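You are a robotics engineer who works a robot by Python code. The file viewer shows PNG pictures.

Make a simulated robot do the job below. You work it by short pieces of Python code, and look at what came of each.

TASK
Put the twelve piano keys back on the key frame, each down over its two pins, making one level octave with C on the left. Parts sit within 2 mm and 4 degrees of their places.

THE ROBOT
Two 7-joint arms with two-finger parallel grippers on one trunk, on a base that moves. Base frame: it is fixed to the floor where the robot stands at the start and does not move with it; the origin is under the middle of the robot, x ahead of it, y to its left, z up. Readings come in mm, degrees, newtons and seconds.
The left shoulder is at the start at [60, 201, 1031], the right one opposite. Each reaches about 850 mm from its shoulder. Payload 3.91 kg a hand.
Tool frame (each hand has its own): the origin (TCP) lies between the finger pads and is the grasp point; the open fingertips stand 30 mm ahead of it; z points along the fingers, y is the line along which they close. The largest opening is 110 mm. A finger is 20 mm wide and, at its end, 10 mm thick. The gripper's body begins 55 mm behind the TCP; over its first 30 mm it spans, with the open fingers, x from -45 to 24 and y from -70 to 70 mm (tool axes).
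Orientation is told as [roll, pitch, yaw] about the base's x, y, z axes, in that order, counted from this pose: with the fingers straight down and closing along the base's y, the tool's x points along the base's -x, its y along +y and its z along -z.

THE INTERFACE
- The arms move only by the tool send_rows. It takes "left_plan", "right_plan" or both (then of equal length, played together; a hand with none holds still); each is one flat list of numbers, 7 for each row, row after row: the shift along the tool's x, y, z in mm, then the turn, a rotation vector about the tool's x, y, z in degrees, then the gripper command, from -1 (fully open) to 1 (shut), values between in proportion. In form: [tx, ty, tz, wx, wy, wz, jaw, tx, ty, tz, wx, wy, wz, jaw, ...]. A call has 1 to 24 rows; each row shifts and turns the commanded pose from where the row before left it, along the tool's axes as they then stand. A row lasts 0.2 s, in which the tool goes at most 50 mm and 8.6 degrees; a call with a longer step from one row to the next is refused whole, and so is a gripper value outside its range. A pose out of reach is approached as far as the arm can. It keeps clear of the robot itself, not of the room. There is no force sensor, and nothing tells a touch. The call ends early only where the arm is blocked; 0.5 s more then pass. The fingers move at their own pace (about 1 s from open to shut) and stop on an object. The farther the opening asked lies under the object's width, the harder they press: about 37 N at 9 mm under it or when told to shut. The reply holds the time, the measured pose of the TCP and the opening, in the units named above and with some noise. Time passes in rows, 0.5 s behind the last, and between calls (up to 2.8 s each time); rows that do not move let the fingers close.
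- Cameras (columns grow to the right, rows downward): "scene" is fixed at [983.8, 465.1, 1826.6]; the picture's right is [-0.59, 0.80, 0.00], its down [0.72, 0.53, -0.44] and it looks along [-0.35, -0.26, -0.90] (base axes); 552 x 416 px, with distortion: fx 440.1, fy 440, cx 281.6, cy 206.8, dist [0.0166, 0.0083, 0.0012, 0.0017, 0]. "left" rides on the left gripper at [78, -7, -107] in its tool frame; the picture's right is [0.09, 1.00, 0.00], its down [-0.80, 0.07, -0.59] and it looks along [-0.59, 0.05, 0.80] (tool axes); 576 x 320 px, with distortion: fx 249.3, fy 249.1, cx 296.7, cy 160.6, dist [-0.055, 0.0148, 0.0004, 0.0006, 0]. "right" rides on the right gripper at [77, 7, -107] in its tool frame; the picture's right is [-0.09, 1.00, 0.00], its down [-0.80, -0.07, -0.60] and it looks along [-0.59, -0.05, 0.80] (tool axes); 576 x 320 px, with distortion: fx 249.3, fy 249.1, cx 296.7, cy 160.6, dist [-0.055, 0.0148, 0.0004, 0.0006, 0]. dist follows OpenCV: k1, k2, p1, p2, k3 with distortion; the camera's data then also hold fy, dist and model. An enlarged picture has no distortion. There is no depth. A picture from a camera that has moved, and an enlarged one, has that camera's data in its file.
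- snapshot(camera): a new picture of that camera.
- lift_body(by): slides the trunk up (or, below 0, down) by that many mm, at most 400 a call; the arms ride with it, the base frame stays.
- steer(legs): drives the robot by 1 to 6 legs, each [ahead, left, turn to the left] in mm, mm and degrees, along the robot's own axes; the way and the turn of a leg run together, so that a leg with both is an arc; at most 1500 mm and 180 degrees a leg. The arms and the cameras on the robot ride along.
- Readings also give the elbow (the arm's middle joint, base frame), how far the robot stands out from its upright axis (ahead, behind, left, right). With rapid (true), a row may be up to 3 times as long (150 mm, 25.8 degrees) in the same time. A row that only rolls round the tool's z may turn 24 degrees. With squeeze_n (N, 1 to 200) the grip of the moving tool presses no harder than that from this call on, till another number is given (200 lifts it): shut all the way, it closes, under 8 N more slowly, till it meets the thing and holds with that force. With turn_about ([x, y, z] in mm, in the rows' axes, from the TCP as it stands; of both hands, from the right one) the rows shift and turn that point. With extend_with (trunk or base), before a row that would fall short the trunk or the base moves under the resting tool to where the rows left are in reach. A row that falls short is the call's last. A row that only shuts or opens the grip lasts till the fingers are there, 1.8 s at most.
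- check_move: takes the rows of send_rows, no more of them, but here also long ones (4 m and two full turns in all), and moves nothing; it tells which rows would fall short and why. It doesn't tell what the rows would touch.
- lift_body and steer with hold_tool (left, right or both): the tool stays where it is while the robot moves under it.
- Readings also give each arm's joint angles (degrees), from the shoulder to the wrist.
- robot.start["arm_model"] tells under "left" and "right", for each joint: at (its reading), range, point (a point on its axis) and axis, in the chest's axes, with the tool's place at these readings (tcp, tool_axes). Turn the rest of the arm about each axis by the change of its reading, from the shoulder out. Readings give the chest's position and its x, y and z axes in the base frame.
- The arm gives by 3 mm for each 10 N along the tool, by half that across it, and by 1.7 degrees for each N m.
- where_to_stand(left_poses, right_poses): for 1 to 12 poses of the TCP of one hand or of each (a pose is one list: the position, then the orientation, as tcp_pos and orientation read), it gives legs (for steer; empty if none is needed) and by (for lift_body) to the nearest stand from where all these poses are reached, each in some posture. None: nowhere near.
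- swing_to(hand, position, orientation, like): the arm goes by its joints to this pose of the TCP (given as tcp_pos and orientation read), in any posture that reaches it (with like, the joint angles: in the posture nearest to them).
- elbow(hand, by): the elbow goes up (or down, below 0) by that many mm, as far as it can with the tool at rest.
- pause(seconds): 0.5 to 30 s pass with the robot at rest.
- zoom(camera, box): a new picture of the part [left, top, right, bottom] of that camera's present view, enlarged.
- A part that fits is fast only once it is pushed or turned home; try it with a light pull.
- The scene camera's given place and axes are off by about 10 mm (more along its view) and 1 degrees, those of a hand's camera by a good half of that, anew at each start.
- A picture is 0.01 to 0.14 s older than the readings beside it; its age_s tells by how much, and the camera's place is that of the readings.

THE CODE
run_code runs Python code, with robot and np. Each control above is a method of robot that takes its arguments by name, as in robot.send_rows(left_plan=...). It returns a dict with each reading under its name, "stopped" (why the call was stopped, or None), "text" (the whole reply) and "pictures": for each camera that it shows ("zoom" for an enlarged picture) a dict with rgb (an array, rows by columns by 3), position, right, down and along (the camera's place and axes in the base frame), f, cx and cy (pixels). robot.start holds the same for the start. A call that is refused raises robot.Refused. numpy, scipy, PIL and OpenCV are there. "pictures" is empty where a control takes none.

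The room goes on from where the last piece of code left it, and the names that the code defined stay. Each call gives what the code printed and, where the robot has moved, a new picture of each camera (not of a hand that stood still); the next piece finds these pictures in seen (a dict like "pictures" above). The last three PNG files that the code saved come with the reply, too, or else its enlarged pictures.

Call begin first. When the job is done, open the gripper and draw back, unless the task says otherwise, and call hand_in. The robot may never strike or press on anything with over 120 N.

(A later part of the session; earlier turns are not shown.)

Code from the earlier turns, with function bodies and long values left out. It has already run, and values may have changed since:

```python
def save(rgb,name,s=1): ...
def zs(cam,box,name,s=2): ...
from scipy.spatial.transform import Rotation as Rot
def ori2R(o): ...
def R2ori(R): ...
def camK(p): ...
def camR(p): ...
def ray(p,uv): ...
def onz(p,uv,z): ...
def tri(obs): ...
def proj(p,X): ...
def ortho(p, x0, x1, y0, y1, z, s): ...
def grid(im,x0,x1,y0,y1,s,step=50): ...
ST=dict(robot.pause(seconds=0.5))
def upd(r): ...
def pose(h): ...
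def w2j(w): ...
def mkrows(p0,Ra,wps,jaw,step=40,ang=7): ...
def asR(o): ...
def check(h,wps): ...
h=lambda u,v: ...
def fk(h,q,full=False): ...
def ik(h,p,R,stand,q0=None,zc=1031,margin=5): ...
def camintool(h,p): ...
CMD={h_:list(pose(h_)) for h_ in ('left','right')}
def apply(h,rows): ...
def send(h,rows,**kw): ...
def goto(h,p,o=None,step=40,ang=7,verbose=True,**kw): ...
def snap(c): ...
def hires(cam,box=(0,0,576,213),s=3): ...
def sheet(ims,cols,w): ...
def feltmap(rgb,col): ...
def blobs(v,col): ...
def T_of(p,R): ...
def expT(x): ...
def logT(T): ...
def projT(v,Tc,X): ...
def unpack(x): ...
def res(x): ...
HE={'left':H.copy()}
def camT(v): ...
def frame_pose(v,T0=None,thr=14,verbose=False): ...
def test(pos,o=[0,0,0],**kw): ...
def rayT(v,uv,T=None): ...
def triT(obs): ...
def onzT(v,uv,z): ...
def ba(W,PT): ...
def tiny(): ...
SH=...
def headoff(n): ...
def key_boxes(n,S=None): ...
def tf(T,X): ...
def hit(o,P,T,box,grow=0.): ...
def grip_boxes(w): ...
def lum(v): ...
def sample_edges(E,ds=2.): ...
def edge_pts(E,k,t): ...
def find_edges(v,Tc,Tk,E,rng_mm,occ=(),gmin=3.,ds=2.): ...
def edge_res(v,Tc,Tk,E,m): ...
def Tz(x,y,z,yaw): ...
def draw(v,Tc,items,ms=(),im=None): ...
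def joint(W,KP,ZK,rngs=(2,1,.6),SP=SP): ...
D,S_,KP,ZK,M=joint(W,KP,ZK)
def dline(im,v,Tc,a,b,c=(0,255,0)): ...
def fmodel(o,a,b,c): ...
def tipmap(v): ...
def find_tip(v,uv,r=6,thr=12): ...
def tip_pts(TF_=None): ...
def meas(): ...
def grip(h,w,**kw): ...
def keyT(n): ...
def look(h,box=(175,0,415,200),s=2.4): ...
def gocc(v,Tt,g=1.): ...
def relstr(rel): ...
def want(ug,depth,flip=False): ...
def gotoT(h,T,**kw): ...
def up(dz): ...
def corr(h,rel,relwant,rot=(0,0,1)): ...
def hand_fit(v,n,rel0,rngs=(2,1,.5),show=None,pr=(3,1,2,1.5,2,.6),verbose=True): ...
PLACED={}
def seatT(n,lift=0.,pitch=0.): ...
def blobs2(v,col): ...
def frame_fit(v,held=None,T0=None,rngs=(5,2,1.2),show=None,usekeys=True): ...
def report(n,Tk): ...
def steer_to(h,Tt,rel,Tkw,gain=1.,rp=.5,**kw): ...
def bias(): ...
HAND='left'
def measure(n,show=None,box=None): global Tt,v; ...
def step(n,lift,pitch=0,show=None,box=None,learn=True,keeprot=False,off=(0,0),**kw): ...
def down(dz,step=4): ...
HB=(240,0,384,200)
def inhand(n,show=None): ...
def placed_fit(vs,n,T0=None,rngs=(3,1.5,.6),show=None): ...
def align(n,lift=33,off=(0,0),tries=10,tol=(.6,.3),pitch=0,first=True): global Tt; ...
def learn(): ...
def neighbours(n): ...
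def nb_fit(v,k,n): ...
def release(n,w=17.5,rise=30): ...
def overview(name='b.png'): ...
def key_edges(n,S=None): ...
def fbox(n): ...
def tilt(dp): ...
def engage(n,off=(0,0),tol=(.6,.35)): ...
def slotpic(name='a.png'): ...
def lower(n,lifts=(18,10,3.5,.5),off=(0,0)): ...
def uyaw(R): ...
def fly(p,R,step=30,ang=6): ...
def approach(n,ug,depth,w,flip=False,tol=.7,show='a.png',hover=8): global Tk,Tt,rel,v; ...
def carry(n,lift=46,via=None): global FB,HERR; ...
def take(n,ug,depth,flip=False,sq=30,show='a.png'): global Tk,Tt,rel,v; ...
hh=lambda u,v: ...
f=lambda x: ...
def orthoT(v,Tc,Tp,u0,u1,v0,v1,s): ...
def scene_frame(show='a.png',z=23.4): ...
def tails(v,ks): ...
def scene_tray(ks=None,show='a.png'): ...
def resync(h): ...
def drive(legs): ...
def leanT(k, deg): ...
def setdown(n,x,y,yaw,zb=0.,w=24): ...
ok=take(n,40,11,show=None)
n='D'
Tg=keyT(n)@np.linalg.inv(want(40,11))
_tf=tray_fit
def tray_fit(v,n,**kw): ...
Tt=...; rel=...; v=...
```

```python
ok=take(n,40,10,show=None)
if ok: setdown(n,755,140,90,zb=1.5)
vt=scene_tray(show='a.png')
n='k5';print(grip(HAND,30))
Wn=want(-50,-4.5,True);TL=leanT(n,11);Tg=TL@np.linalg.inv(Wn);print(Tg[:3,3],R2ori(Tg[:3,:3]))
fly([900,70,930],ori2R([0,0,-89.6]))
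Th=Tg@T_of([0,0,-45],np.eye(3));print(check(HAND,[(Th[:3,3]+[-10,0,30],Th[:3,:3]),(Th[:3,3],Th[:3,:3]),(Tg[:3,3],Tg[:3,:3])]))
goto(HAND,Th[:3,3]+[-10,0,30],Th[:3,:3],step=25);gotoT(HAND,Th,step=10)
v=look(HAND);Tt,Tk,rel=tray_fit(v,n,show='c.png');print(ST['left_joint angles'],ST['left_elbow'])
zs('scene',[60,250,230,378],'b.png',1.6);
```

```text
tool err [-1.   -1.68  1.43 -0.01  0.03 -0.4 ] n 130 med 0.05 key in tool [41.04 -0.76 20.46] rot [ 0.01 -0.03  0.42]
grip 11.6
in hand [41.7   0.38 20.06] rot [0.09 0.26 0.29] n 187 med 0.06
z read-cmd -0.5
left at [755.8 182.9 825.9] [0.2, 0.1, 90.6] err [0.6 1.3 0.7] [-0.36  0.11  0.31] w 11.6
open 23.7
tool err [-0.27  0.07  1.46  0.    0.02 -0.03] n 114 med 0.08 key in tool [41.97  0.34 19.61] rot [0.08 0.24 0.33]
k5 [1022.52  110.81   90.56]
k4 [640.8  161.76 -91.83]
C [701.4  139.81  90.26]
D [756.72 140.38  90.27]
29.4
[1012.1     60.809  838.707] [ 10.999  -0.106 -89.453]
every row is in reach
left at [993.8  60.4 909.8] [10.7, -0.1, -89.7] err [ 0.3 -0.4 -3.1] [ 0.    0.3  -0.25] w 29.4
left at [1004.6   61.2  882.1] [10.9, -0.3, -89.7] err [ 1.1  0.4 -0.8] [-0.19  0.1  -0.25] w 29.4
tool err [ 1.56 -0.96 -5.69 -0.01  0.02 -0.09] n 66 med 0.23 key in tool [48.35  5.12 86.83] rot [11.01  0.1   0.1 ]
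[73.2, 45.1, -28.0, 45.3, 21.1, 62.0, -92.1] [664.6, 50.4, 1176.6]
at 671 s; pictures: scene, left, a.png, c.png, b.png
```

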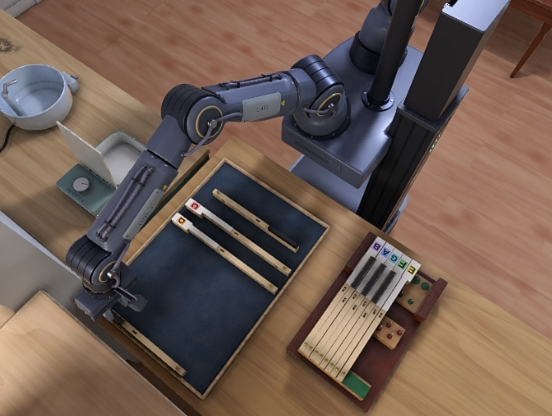

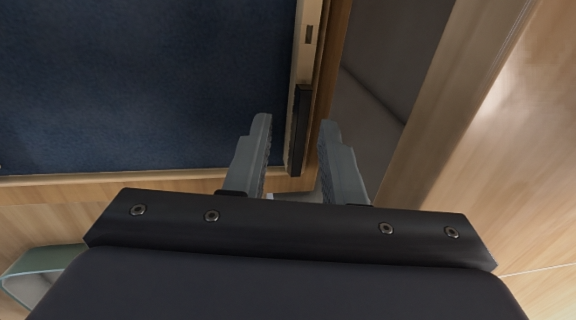

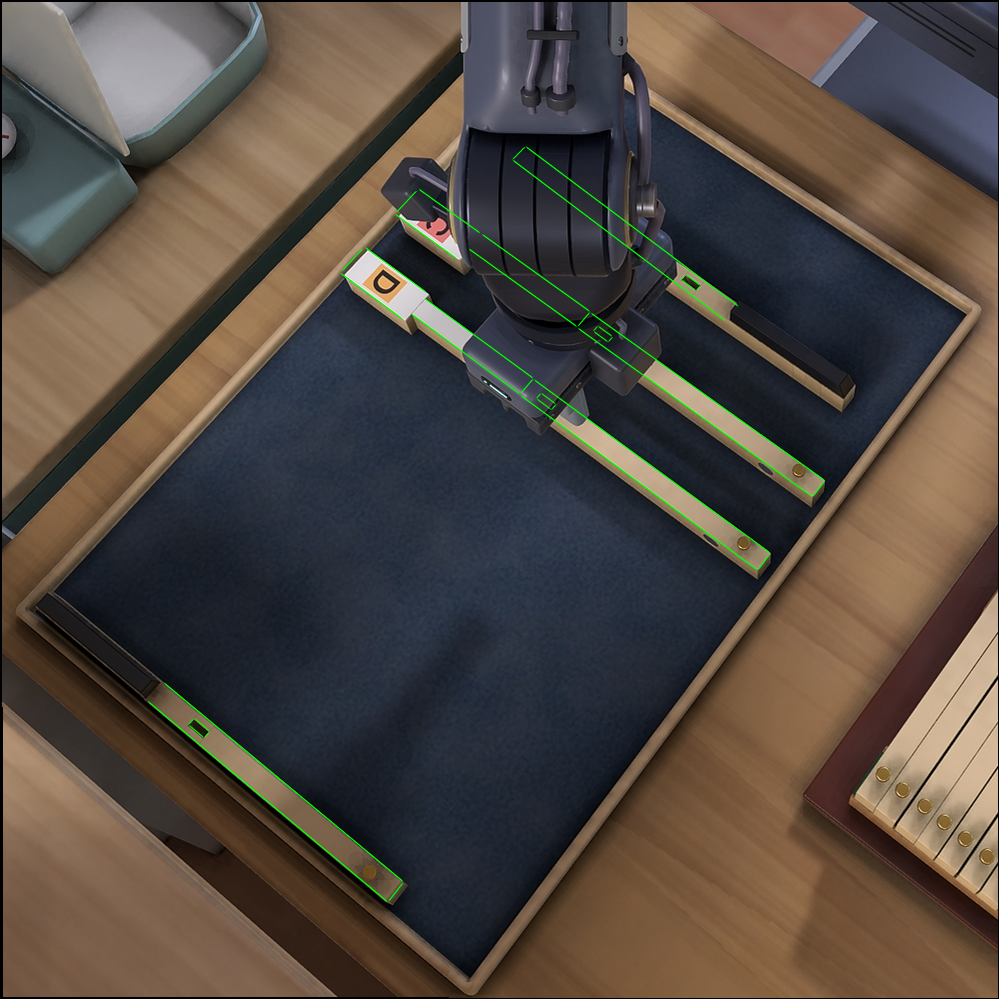

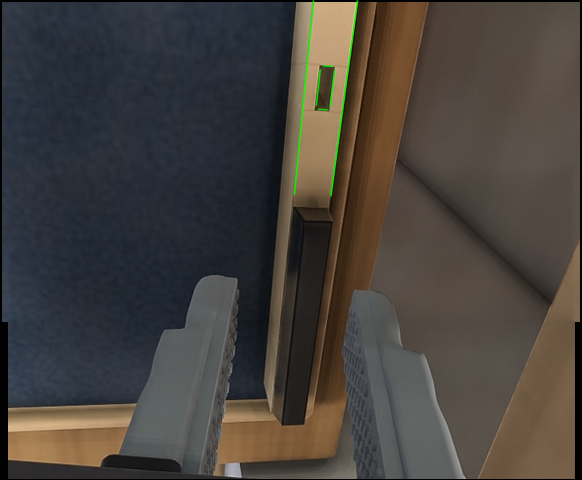

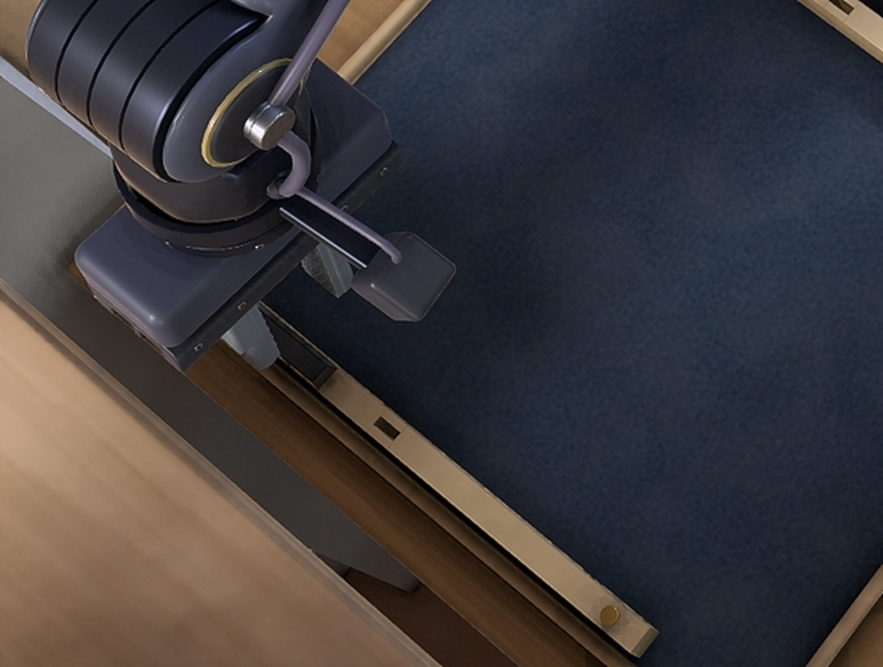

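```python
Tg2=up(1.5)@Tg
gotoT(HAND,Tg2@T_of([0,0,-18],np.eye(3)),step=8)
v=look(HAND,(230,0,374,160),4);Tt0=T_of(*CMD[HAND])@T_of([0,0,1.5],np.eye(3))
print('expected',relstr(np.linalg.inv(Tt0)@keyT(n)))
Tt,Tk,rel=tray_fit(v,n,rngs=(2,1,.6),T0=Tt0)
E=key_edges(n)+[((SH['bur'],s_*SH['bw'],SH['bh']),(SH['buf'],s_*SH['bw'],SH['bh'])) for s_ in(1,-1)]+[((SH['bur'],-4.1,SH['bh']),(SH['bur'],4.1,SH['bh']))]+[((-120,s_*6.38,-22),(140,s_*6.38,-22)) for s_ in (1,)]
save(np.hstack([v['rgb'],draw(v,Tt0@HE['left'],[(keyT(n),E)]),draw(v,Tt@HE['left'],[(Tk,E)])]),'c.png')
zs('scene',[60,250,190,348],'b.png',1.6);
```

```text
left at [1009.7   60.3  857. ] [10.9, -0.3, -89.7] err [ 1.  -0.5 -0.9] [-0.19  0.1  -0.25] w 29.4
expected [49.96  3.79 54.09] rot [11.    0.11 -0.  ]
tool err [ 1.46 -1.37 -6.15 -0.01  0.01 -0.15] n 69 med 0.2 key in tool [48.45  5.3  60.26] rot [11.01  0.1   0.17]
at 673 s; pictures: scene, left, c.png, b.png
```

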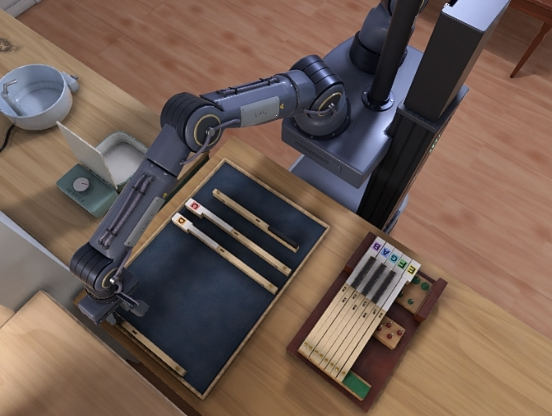

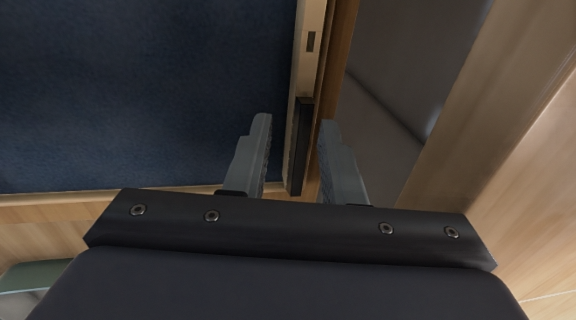

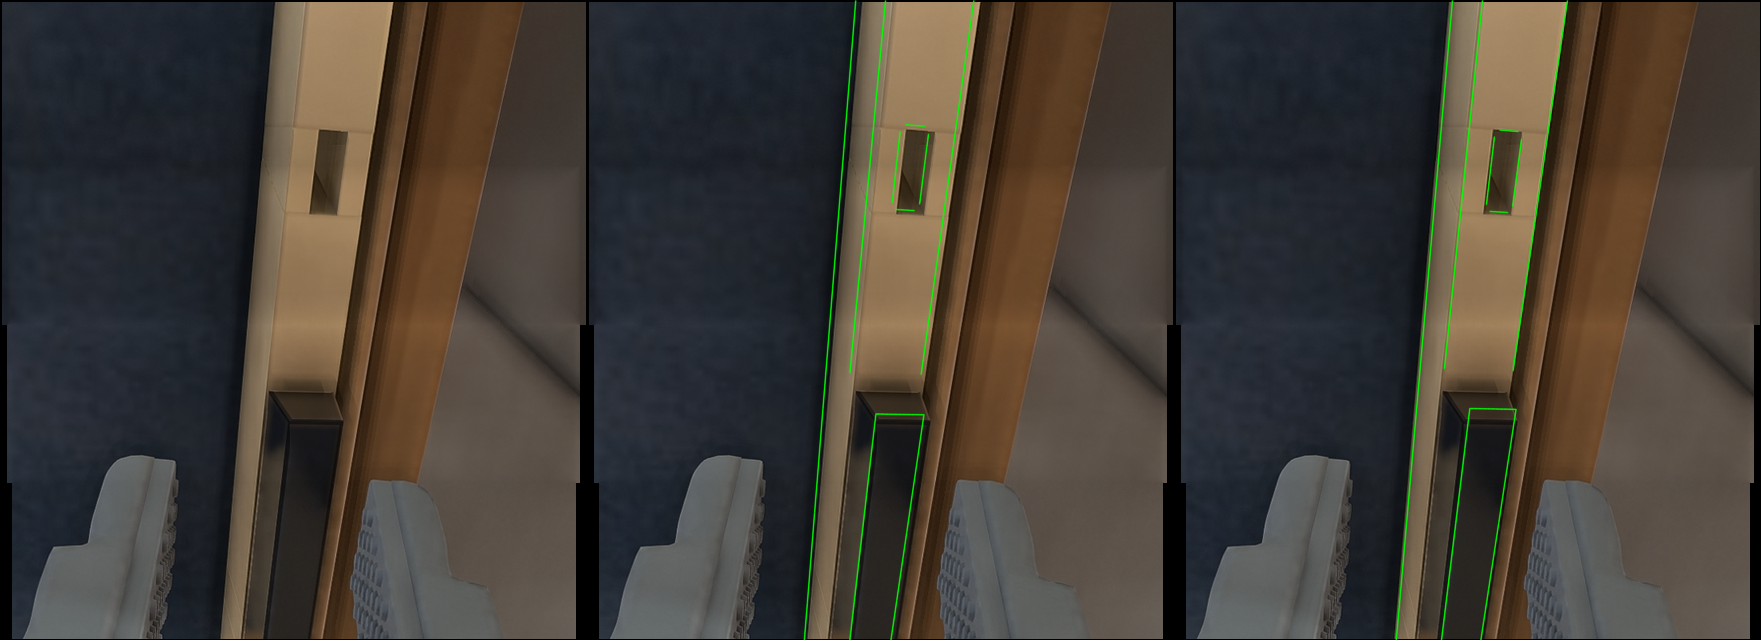

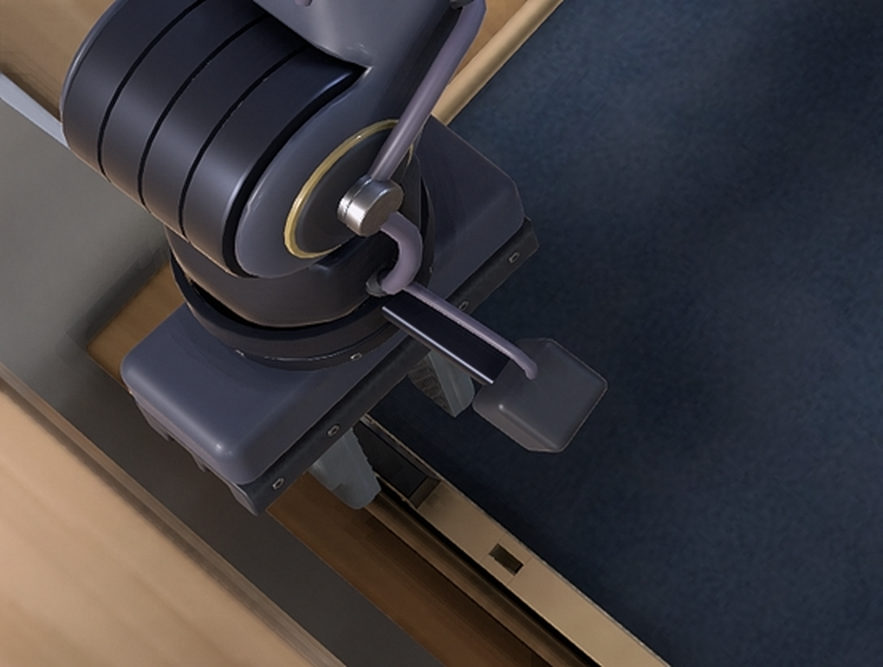

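```python
gotoT(HAND,Tg2@T_of([0,.7,0],np.eye(3)),step=5)
v=look(HAND,(230,0,374,160),4);a=v['rgb']
print('grip',grip(HAND,0,squeeze_n=30))
v=look(HAND,(230,0,374,160),4);b=v['rgb']
rel=T_of([49.5,.3,34],Rot.from_rotvec([.1,.1,.3],degrees=True).as_matrix()@Wn[:3,:3])
save(np.hstack([a,b,draw(v,HE['left'],[(rel,key_edges(n))])]),'c.png',.8)
zs('scene',[60,250,230,378],'b.png',1.6);
```

```text
left at [1012.9   59.7  838.6] [10.9, -0.2, -89.7] err [ 0.1 -1.1 -1.7] [-0.09  0.1  -0.25] w 29.4
grip 9.9
at 677 s; pictures: scene, left, c.png, b.png
```

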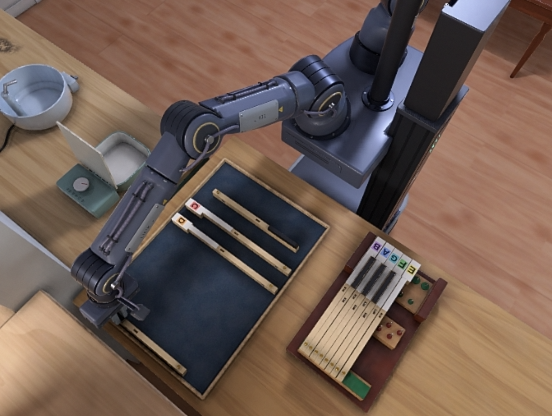

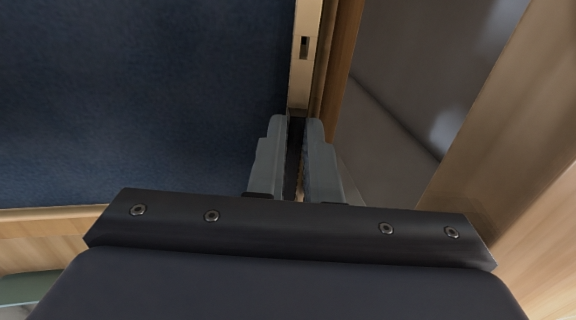

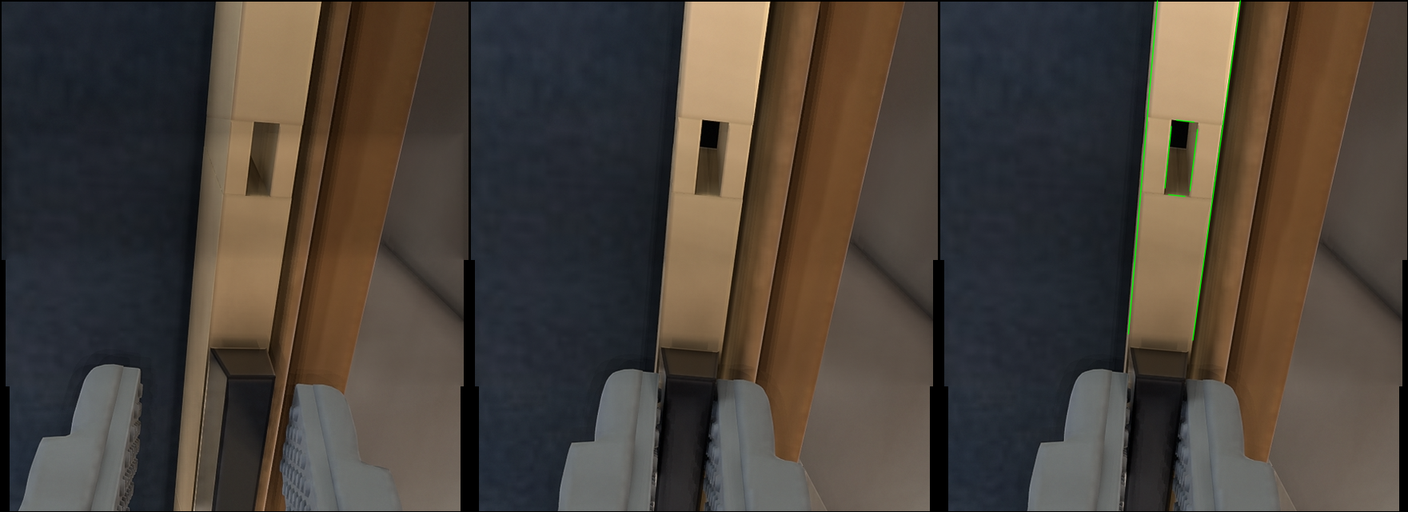

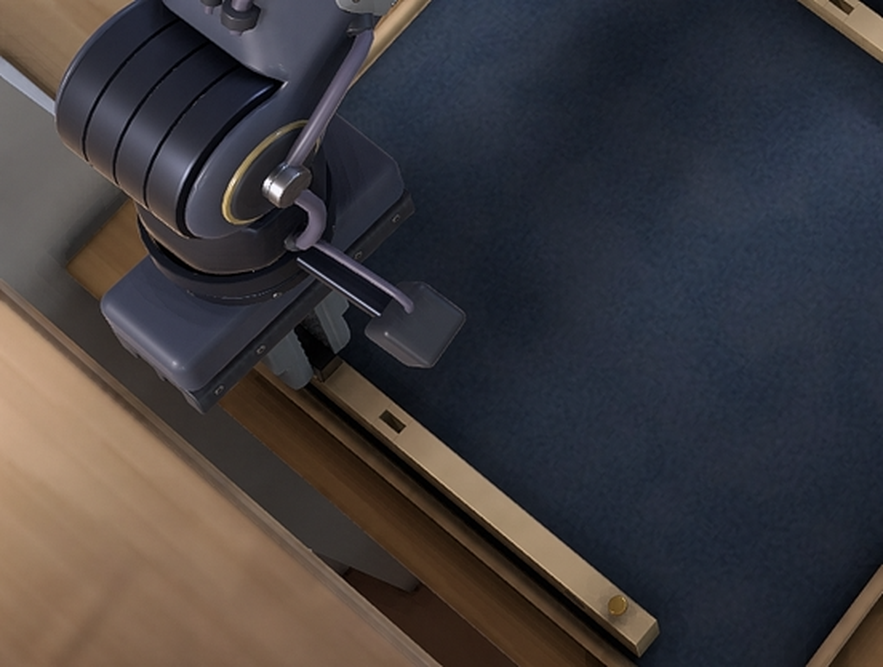

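```python
gotoT(HAND,T_of(*CMD[HAND])@T_of([0,0,-14],np.eye(3)),step=5);goto(HAND,CMD[HAND][0]+[-30,0,45],step=15)
goto(HAND,[900,100,915],[0,0,-90],step=20,ang=4)
v=look(HAND,HB,4);rel=hand_fit(v,n,rel,pr=(3,1,2,.3,2,.6),rngs=(1.5,.8,.5))
setdown(n,810,160,90,zb=1.5)
fly([560,60,1080],ori2R([0,0,0]))
vt=scene_tray(show='a.png')
```

```text
left at [1010.4   60.1  853.3] [10.8, -0.2, -89.7] err [ 0.3 -0.7 -0.8] [-0.1   0.2  -0.25] w 9.9
left at [982.5  61.1 898.1] [10.7, -0.2, -89.7] err [ 2.4  0.3 -1. ] [-0.1   0.3  -0.25] w 9.9
left at [901.8 100.5 916.7] [-0.2, -0.4, -90.0] err [1.8 0.5 1.7] [-0.4  0.2 -0. ] w 9.9
in hand [50.19 -0.05 30.08] rot [0.11 0.35 0.26] n 133 med 0.1
z read-cmd -0.5
left at [812.  111.3 838.5] [0.0, -0.3, -90.0] err [1.8 1.3 3.2] [ 0.05  0.11 -0.26] w 9.9
open 24.1
tool err [ 0.71 -0.16  1.53  0.   -0.01 -0.05] n 65 med 0.08 key in tool [49.48  0.16 29.54] rot [0.11 0.36 0.32]
k5 [811.71 160.08  90.15]
k4 [640.99 161.76 -89.48]
C [701.42 141.12  90.28]
D [756.67 141.76  90.26]
at 693 s; pictures: scene, left, a.png
```

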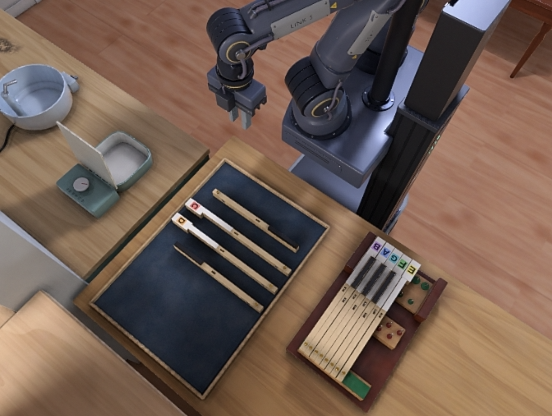

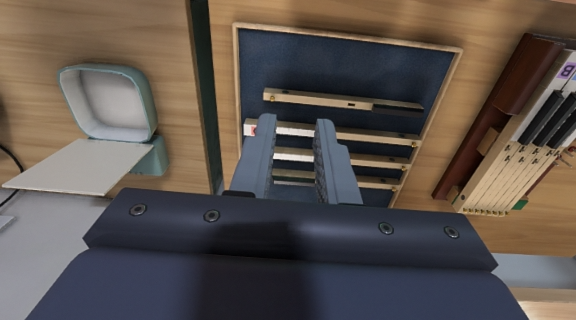

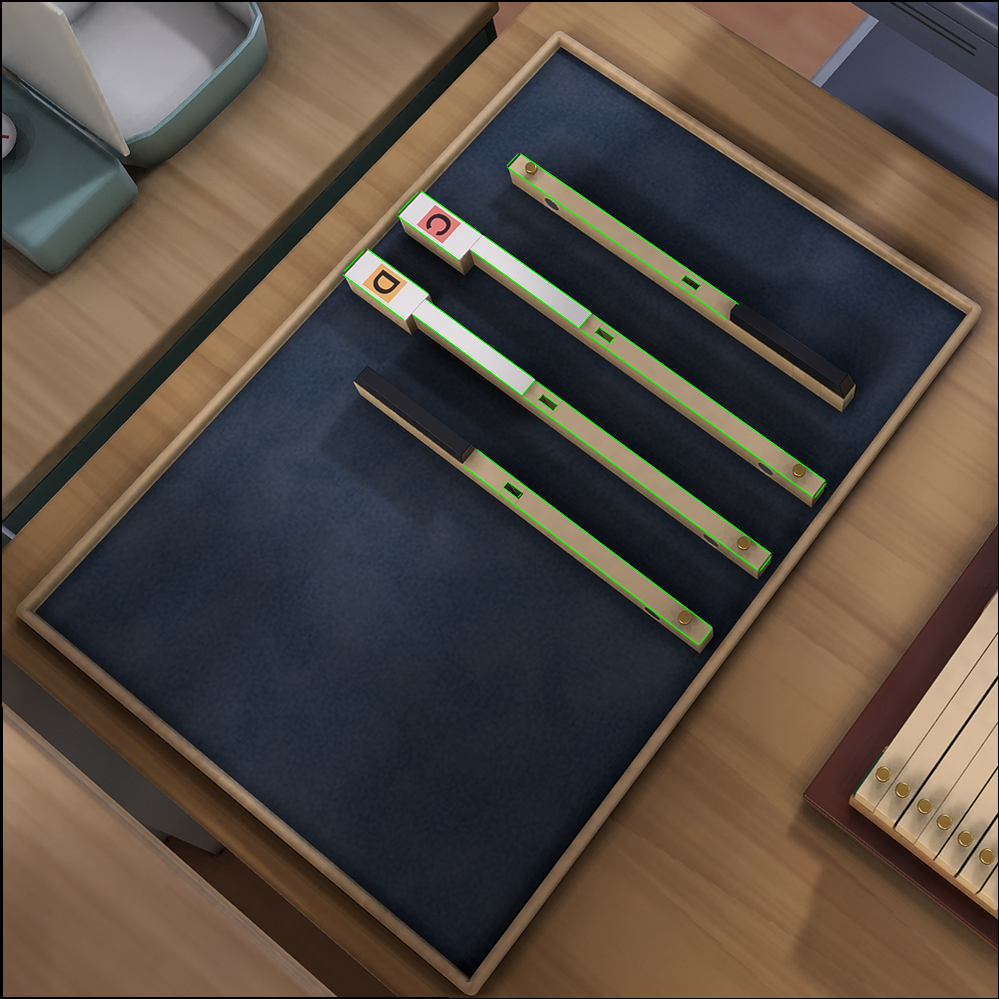

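```python
goto('left',[450,-140,1100],[0,0,-60]);print(ST['left_joint angles'])
drive([[0,-165,0]]);hd=ST['robot x, y, heading'][2];drive([[0,0,-hd]])
x0,y0,hd=ST['robot x, y, heading'];drive([[0,72-y0,0]]);x0,y0,hd=ST['robot x, y, heading'];drive([[166-x0,0,-hd]])
upd(robot.pause(seconds=2));resync('left');resync('right');print(ST['robot x, y, heading'],ST['left_joint angles'],pose('left')[0])
YMID=45.
```

```text
left at [ 452.1 -137.8 1099. ] [0.0, 0.0, -60.1] err [ 2.1  2.2 -1. ] [ 0.   0.  -0.1] w 24.1
[44.7, -11.6, 40.2, 107.0, -12.7, 80.2, 27.5]
base [ -0.7 189.9 -90.4] stands out [371.0, 287.0, 347.0, 379.0] cmd-read {'left': [-4.6, 2.8, 0.9], 'right': [-1.0, 4.2, -0.2]}
base [  0.4 186.8   1.5] stands out [371.0, 287.0, 347.0, 378.0] cmd-read {'left': [-0.3, -6.3, 0.6], 'right': [-2.1, -3.4, -0.2]}
base [ 4.9 72.2  1.5] stands out [371.0, 287.0, 347.0, 379.0] cmd-read {'left': [2.0, -5.4, 0.9], 'right': [-0.4, -3.0, 0.5]}
base [166.4  77.8   0. ] stands out [372.0, 287.0, 347.0, 378.0] cmd-read {'left': [-0.2, -2.8, -0.1], 'right': [-4.2, -0.3, 0.4]}
[166.2, 77.7, 0.0] [44.7, -11.7, 40.1, 107.1, -12.6, 80.2, 27.4] [ 486.1  361.7 1099.3]
at 707 s; pictures: scene, right, left
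```

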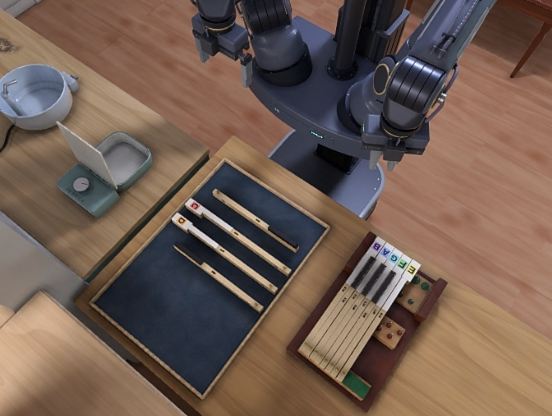

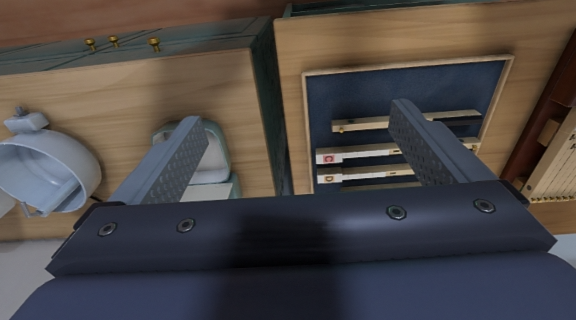

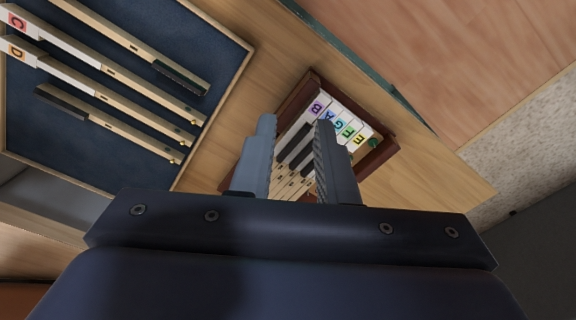

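```python
goto('right',[470,-190,1100],[0,0,0])
fly([640,480,1000],ori2R([0,0,0]));goto('left',[710,540,915],[0,0,0])
v=look('left',(20,0,450,133),2.4);Tt=frame_fit(v,show='a.png');print(ST['left_joint angles'])
# take the offset out of my commanded pose
CMD['left'][0]=CMD['left'][0]+np.clip(Tt[:3,3]-CMD['left'][0],-5,5)*.7
vs_=scene_frame(None)
n='D';approach(n,40,11,22,tol=1.,show='c.png');print(ST['left_joint angles'])
vs_=scene_frame('b.png')
for k,x in tails(vs_,list(PLACED)).items():print(k,*x)
```

```text
right at [ 470.9 -191.7 1099.6] [0.2, 0.0, 0.1] err [ 0.9 -1.7 -0.4] [0.2 0.  0.1] w 109.5
left at [713.  543.  915.7] [0.2, 0.1, 0.4] err [3.  3.  0.7] [0.2 0.1 0.4] w 24.1
frame: tool err [-0.52  3.24 -1.94 -0.07 -0.48 -0.56] tips 12 felts 3 med 0.65 bad []
[40.2, 45.5, 32.6, 61.5, -43.5, 75.7, -6.5]
open 21.9
tool err [-1.73 -1.19  3.52  0.01 -0.03 -0.9 ] n 166 med 0.07 key in tool [41.75  1.88 52.46] rot [-0.01  0.03  0.91]
tool err [-1.   -1.65  2.33  0.    0.   -0.05] n 150 med 0.05 key in tool [39.26 -0.13 39.2 ] rot [-0.   -0.    0.17]
[-2.8, 59.7, 14.6, 68.7, -37.2, 62.5, 121.1]
B -0.13 0.27 rear 0.66
A 0.01 0.0 rear 0.02
A# -0.25 0.23 rear 0.34
G -0.52 -0.05 rear -0.67
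G# -0.28 -0.06 rear -0.44
F -0.47 0.04 rear -0.35
E 0.28 0.16 rear 0.76
F# -0.42 0.02 rear -0.36
at 721 s; pictures: scene, right, left, a.png, c.png, b.png
```

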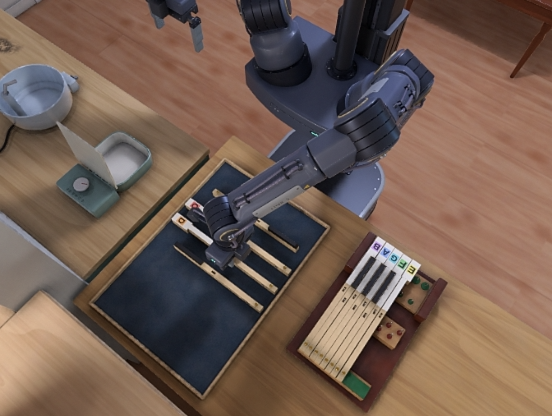

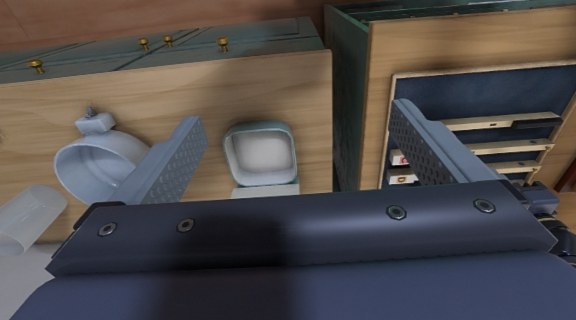

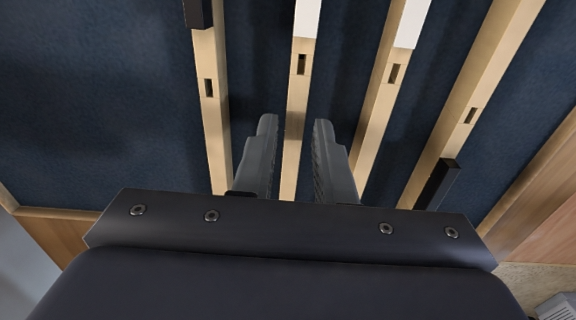

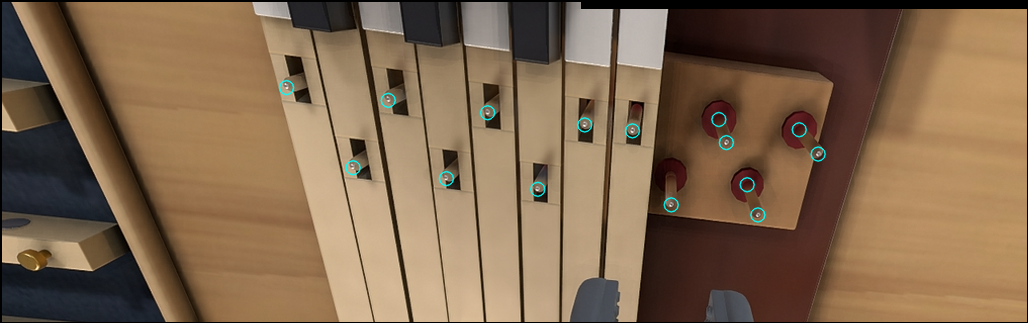

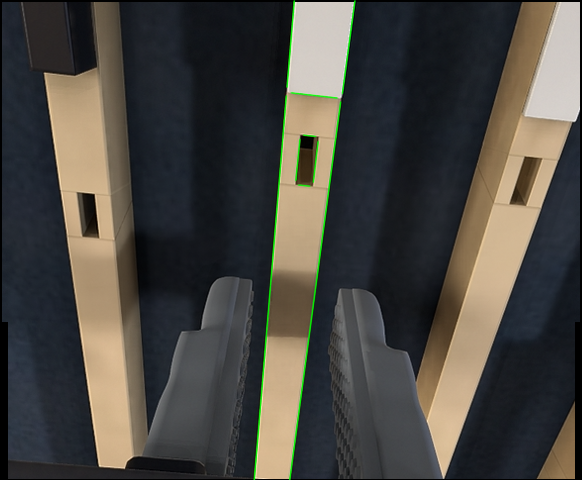

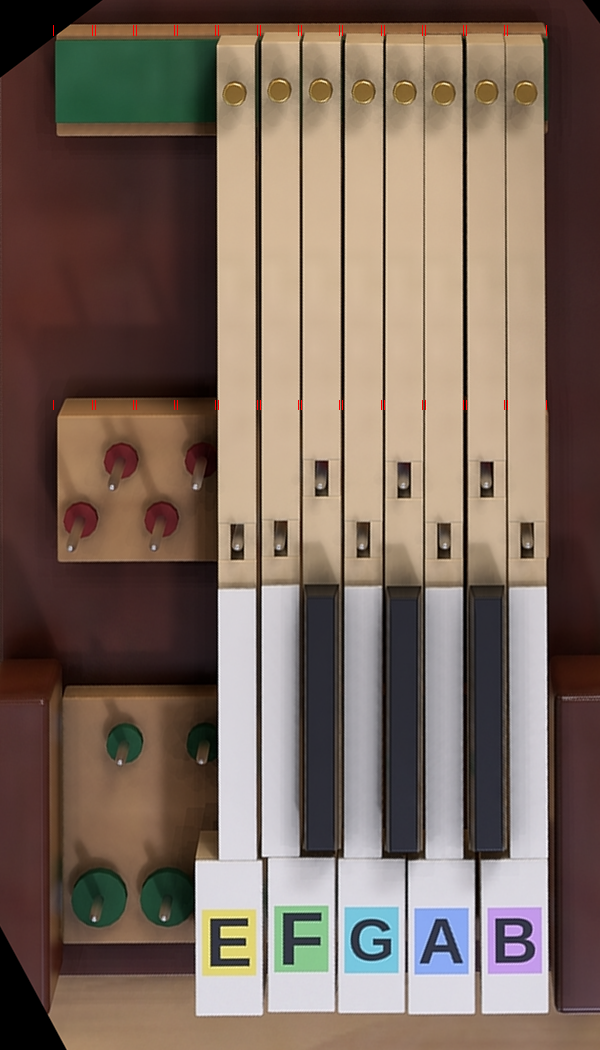

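```python
CMD['left']=[CMD['left'][0]+[1.5,1,-1.5],Rot.from_euler('z',.55,degrees=True).as_matrix()@CMD['left'][1]]
ok=take(n,40,11,show=None)
if ok:
    carry(n);rel=inhand(n)
    ok=engage(n,off=(0,.2));slotpic('c.png')
if ok: ok=lower(n,off=(0,.2));slotpic('a.png')
```

```text
tool err [ 0.65  0.53  1.5  -0.   -0.   -0.51] n 128 med 0.05 key in tool [38.6  -0.17 18.32] rot [0.   0.   0.17]
grip 11.5
in hand [38.13  0.25 18.8 ] rot [ 0.1  -0.07  0.15] n 187 med 0.04
frame: tool err [-0.92 -0.44 -1.71  0.03 -0.    0.06] tips 11 felts 0 med 0.64 bad []
D hole off [ 0.93 -0.42] lift 47.71 | front off [ 0.93 -0.29] lift 47.7 | rear v -0.57 | rpy [-0.03 -0.   -0.06]
in hand [38.09  0.31 18.77] rot [0.11 0.07 0.25] n 183 med 0.08
D hole off [ 0.91 -0.37] lift 47.75 | front off [ 0.91 -0.  ] lift 48.1 | rear v -0.78 | rpy [-0.05  0.14 -0.16]
frame: tool err [-0.89 -0.6  -1.28  0.07  0.01  0.12] tips 11 felts 0 med 0.94 bad []
D hole off [-0.04  0.06] lift 32.57 | front off [-0.04  0.58] lift 32.9 | rear v -0.53 | rpy [-0.08  0.15 -0.22]
frame: tool err [-1.21 -0.82 -1.05  0.07  0.02  0.12] tips 11 felts 0 med 0.76 bad []
D hole off [ 0.27 -0.17] lift 26.08 | front off [0.27 0.34] lift 26.5 | rear v -0.74 | rpy [-0.08  0.16 -0.22]
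D hole off [ 0.27 -0.17] lift 26.08 | front off [0.27 0.34] lift 26.5 | rear v -0.74 | rpy [-0.08  0.16 -0.22]
in hand [38.11  0.33 18.75] rot [0.12 0.13 0.27] n 187 med 0.07
frame: tool err [-0.69 -0.28 -1.48  0.13  0.05 -0.07] tips 11 felts 0 med 1.32 bad []
D hole off [-0.4   0.38] lift 18.45 | front off [-0.4   0.45] lift 18.9 | rear v 0.31 | rpy [-0.14  0.19 -0.03]
in hand [38.1   0.32 18.77] rot [0.11 0.2  0.25] n 186 med 0.07
frame: tool err [-0.69 -0.14 -1.52  0.1   0.04 -0.15] tips 11 felts 0 med 0.91 bad ['tbC']
D hole off [-0.2   0.41] lift 10.04 | front off [-0.19  0.28] lift 10.4 | rear v 0.55 | rpy [-0.11  0.18  0.05]
in hand [38.1   0.32 18.88] rot [0.12 0.34 0.21] n 187 med 0.08
frame: tool err [-1.21 -0.18 -0.79  0.11  0.01 -0.02] tips 12 felts 0 med 1.1 bad []
D hole off [0.44 0.34] lift 2.74 | front off [0.44 0.52] lift 3.1 | rear v 0.14 | rpy [-0.12  0.15 -0.08]
in hand [38.09  0.31 18.81] rot [0.12 0.15 0.22] n 187 med 0.07
frame: tool err [-1.74 -0.36 -0.52  0.13  0.04  0.16] tips 12 felts 0 med 1.38 bad ['tbD#']
D hole off [0.73 0.2 ] lift 0.25 | front off [0.73 0.82] lift 0.7 | rear v -0.49 | rpy [-0.14  0.18 -0.26]
in hand [38.1   0.32 18.78] rot [0.12 0.12 0.23] n 187 med 0.07
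at 746 s; pictures: scene, left, b.png, c.png, a.png
```

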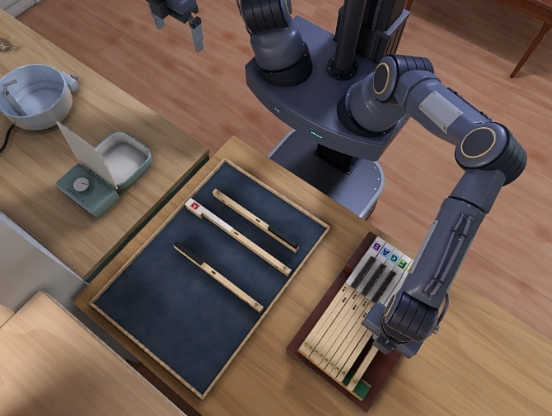

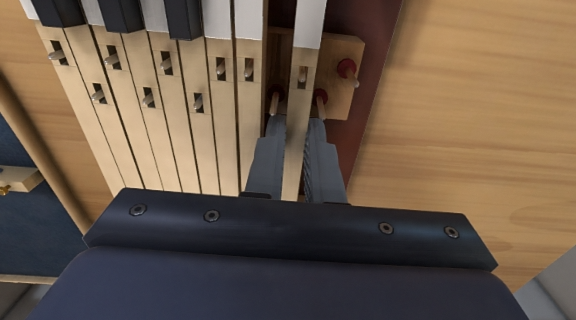

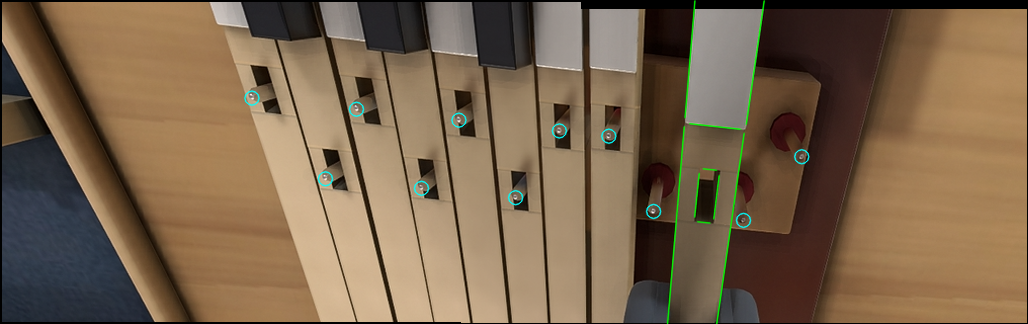

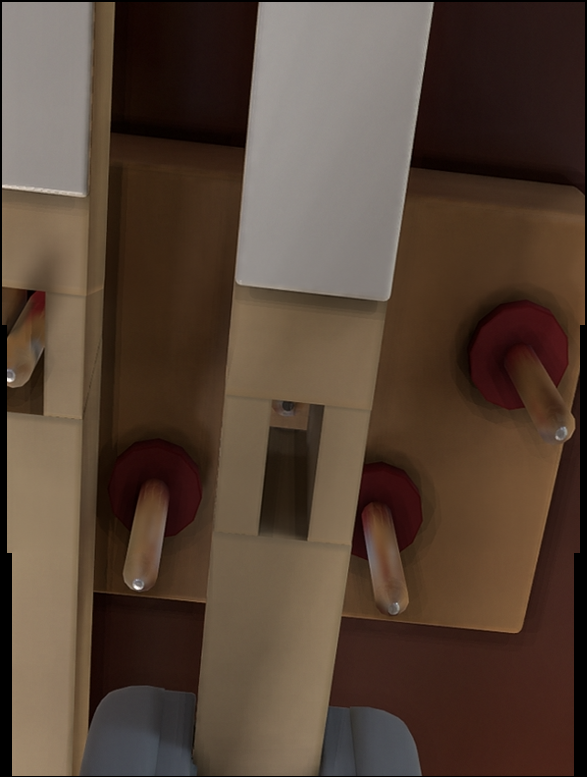

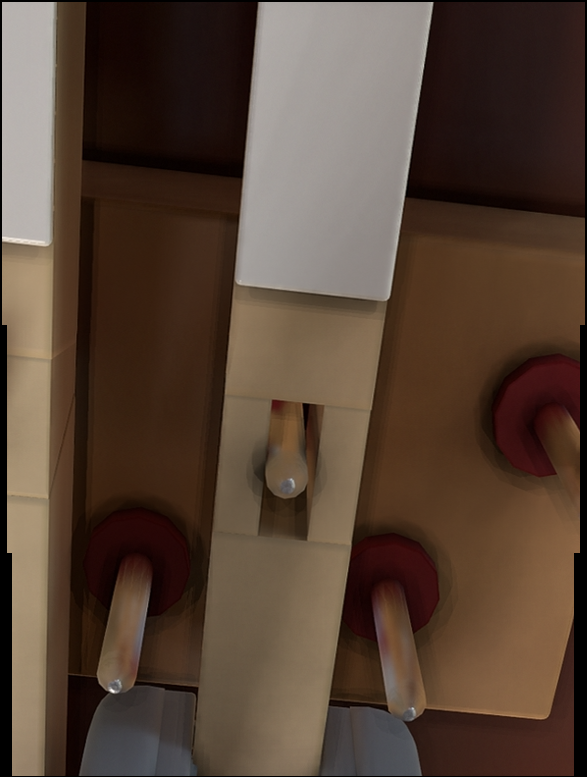

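```python
release(n)
n='C';approach(n,41,11,22,tol=1.,show=None);overview('d.png')
vs_=scene_frame(None)
for k,x in tails(vs_,['D','E']).items():print(k,*x)
ok=take(n,41,11,show=None)
if ok:
    carry(n);rel=inhand(n)
    ok=engage(n,off=(0,.3));slotpic('c.png')
```

```text
open 17.7
open 21.4
tool err [ 0.9  -0.16  1.28  0.    0.02 -0.33] n 168 med 0.06 key in tool [40.07  0.39 54.73] rot [-0.   -0.02  0.35]
tool err [ 0.97  0.57  0.08 -0.01  0.02 -0.17] n 152 med 0.05 key in tool [40.92 -0.86 39.22] rot [ 0.01 -0.02 -0.15]
D 0.31 0.14 rear 0.71
E 0.29 0.17 rear 0.78
tool err [-0.42  0.46  1.17 -0.    0.01 -0.18] n 130 med 0.07 key in tool [42.34 -0.74 17.9 ] rot [ 0.   -0.01 -0.15]
tool err [-0.13  0.16  0.97 -0.    0.01 -0.18] n 131 med 0.06 key in tool [42.04  0.09 18.98] rot [ 0.   -0.01 -0.14]
grip 11.8
in hand [42.5   0.23 19.25] rot [ 0.1  -0.02  0.11] n 188 med 0.06
frame: tool err [-1.95 -0.59 -1.16 -0.17  0.03  0.22] tips 11 felts 0 med 0.91 bad []
C hole off [ 1.93 -0.3 ] lift 47.18 | front off [1.92 0.2 ] lift 47.2 | rear v -0.88 | rpy [ 0.17  0.03 -0.22]
in hand [42.47  0.32 19.17] rot [0.1  0.17 0.25] n 186 med 0.1
C hole off [ 1.89 -0.22] lift 47.26 | front off [1.86 0.62] lift 47.8 | rear v -1.15 | rpy [ 0.17  0.22 -0.36]
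frame: tool err [-1.57  0.06 -1.2  -0.1  -0.    0.19] tips 11 felts 0 med 0.47 bad []
C hole off [-0.37  0.89] lift 33.02 | front off [-0.36  0.83] lift 33.4 | rear v 0.94 | rpy [0.11 0.18 0.02]
frame: tool err [-1.4   0.37 -1.4  -0.16  0.01  0.2 ] tips 11 felts 0 med 0.57 bad []
C hole off [-0.33  0.9 ] lift 33.22 | front off [-0.33  0.87] lift 33.7 | rear v 0.93 | rpy [0.16 0.2  0.01]
frame: tool err [-1.25  0.65 -1.45 -0.14  0.01  0.19] tips 11 felts 0 med 0.51 bad []
C hole off [-0.33  0.89] lift 33.16 | front off [-0.33  0.84] lift 33.6 | rear v 0.94 | rpy [0.14 0.2  0.02]
frame: tool err [-1.3   0.87 -1.17 -0.09  0.01  0.19] tips 11 felts 0 med 0.46 bad []
C hole off [-0.15  0.84] lift 32.82 | front off [-0.15  0.8 ] lift 33.3 | rear v 0.89 | rpy [0.1  0.2  0.02]
frame: tool err [-1.22  1.06 -1.13 -0.1   0.02  0.18] tips 11 felts 0 med 0.43 bad []
C hole off [-0.18  0.84] lift 32.86 | front off [-0.18  0.76] lift 33.3 | rear v 0.92 | rpy [0.11 0.2  0.03]
frame: tool err [-1.82  0.37 -0.8  -0.1   0.    0.17] tips 11 felts 0 med 0.47 bad []
C hole off [ 0.5  -0.04] lift 32.56 | front off [ 0.5  -0.13] lift 33.0 | rear v 0.06 | rpy [0.1  0.19 0.04]
frame: tool err [-1.68  0.94 -0.98 -0.17 -0.01  0.17] tips 11 felts 0 med 0.56 bad []
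C hole off [0.36 0.58] lift 26.47 | front off [0.36 0.48] lift 26.9 | rear v 0.69 | rpy [0.18 0.18 0.04]
at 779 s; pictures: scene, left, d.png, b.png, c.png
```

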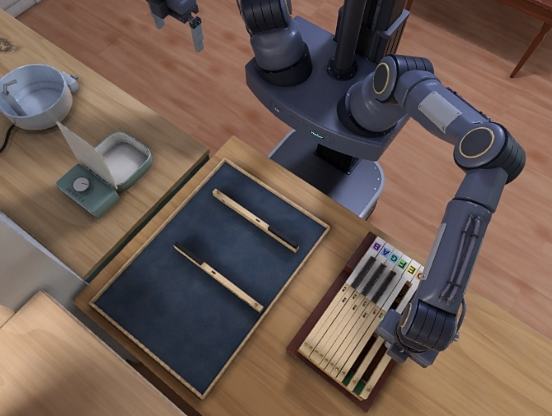

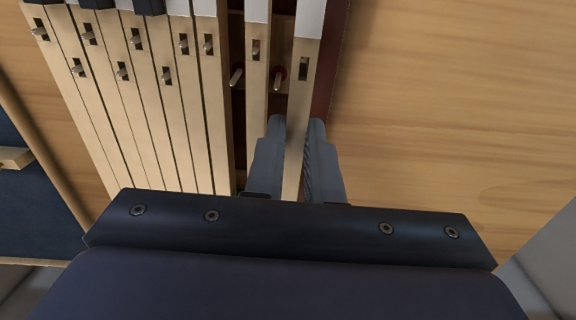

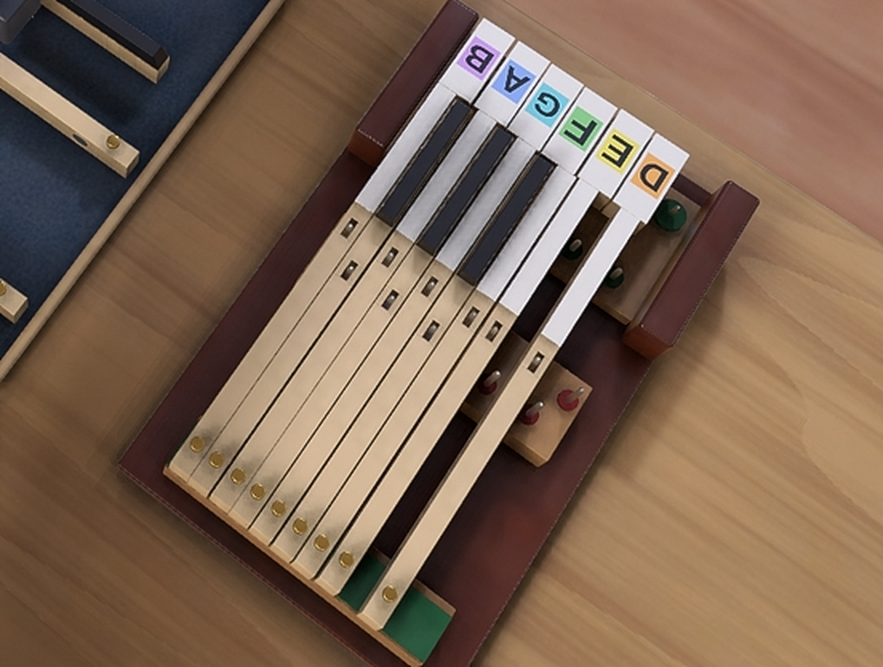

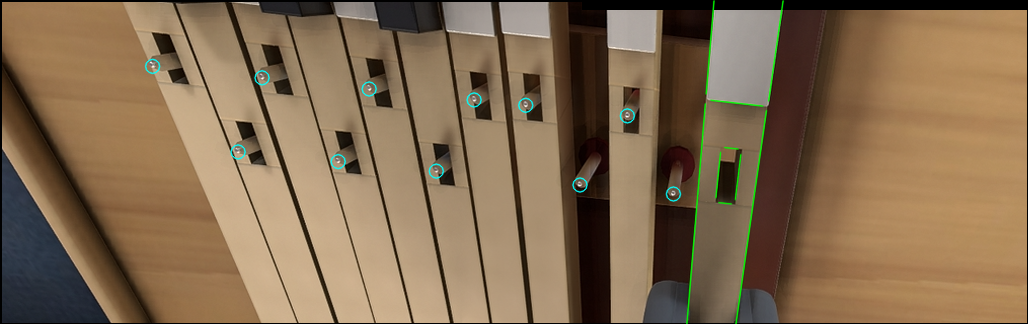

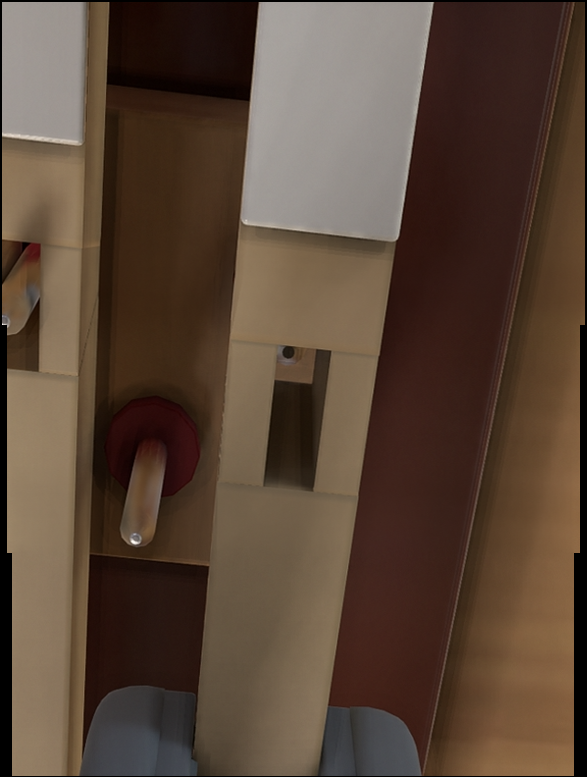

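```python
ok=lower(n,off=(0,.2));slotpic('a.png')
if ok:
    release(n)
    n='k4';approach(n,-50,-4.5,22,flip=True,hover=19,tol=1.,show=None)
    vs_=scene_frame('b.png')
    for k,x in tails(vs_,['C','D','E']).items():print(k,*x)
```

```text
C hole off [0.36 0.58] lift 26.47 | front off [0.36 0.48] lift 26.9 | rear v 0.69 | rpy [0.18 0.18 0.04]
in hand [42.49  0.36 19.16] rot [0.1  0.25 0.29] n 188 med 0.06
frame: tool err [-1.14  0.23 -0.59 -0.11 -0.02  0.21] tips 11 felts 0 med 0.49 bad []
C hole off [-0.34 -0.34] lift 17.6 | front off [-0.34 -0.33] lift 18.0 | rear v -0.35 | rpy [ 0.11  0.16 -0.  ]
in hand [42.49  0.38 19.15] rot [0.1  0.31 0.3 ] n 187 med 0.06
frame: tool err [-1.14  0.24 -1.04 -0.07  0.02  0.22] tips 10 felts 0 med 0.53 bad []
C hole off [-0.21 -0.08] lift 10.48 | front off [-0.21 -0.04] lift 11.0 | rear v -0.11 | rpy [ 0.07  0.21 -0.01]
in hand [42.48  0.39 19.22] rot [0.09 0.37 0.29] n 188 med 0.07
frame: tool err [-1.07  0.49 -1.65 -0.07 -0.    0.19] tips 11 felts 0 med 0.68 bad ['tbA#']
C hole off [-0.16  0.28] lift 4.1 | front off [-0.16  0.23] lift 4.5 | rear v 0.34 | rpy [0.07 0.19 0.02]
in hand [42.48  0.39 19.2 ] rot [0.1  0.28 0.31] n 188 med 0.07
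frame: tool err [-1.03  0.48 -1.99 -0.06  0.02  0.18] tips 11 felts 0 med 0.59 bad ['tbA#']
C hole off [-0.14  0.22] lift 0.86 | front off [-0.13  0.15] lift 1.3 | rear v 0.3 | rpy [0.07 0.21 0.03]
in hand [42.48  0.39 19.14] rot [0.1  0.21 0.32] n 187 med 0.06
open 17.8
open 21.6
tool err [-0.84  0.88  0.32 -0.01 -0.01 -0.17] n 65 med 0.07 key in tool [50.87 -0.76 66.67] rot [0.01 0.01 0.19]
tool err [-0.91 -0.38  2.22  0.01 -0.03 -0.38] n 67 med 0.12 key in tool [50.09  1.47 47.08] rot [-0.01  0.03  0.2 ]
tool err [-0.77 -0.42  0.7   0.01 -0.02 -0.02] n 67 med 0.08 key in tool [49.9   0.36 49.68] rot [-0.01  0.02 -0.28]
C 0.19 0.07 rear 0.39
D -0.44 -0.17 rear -0.94
E 0.27 0.17 rear 0.76
at 800 s; pictures: scene, left, a.png, b.png
```

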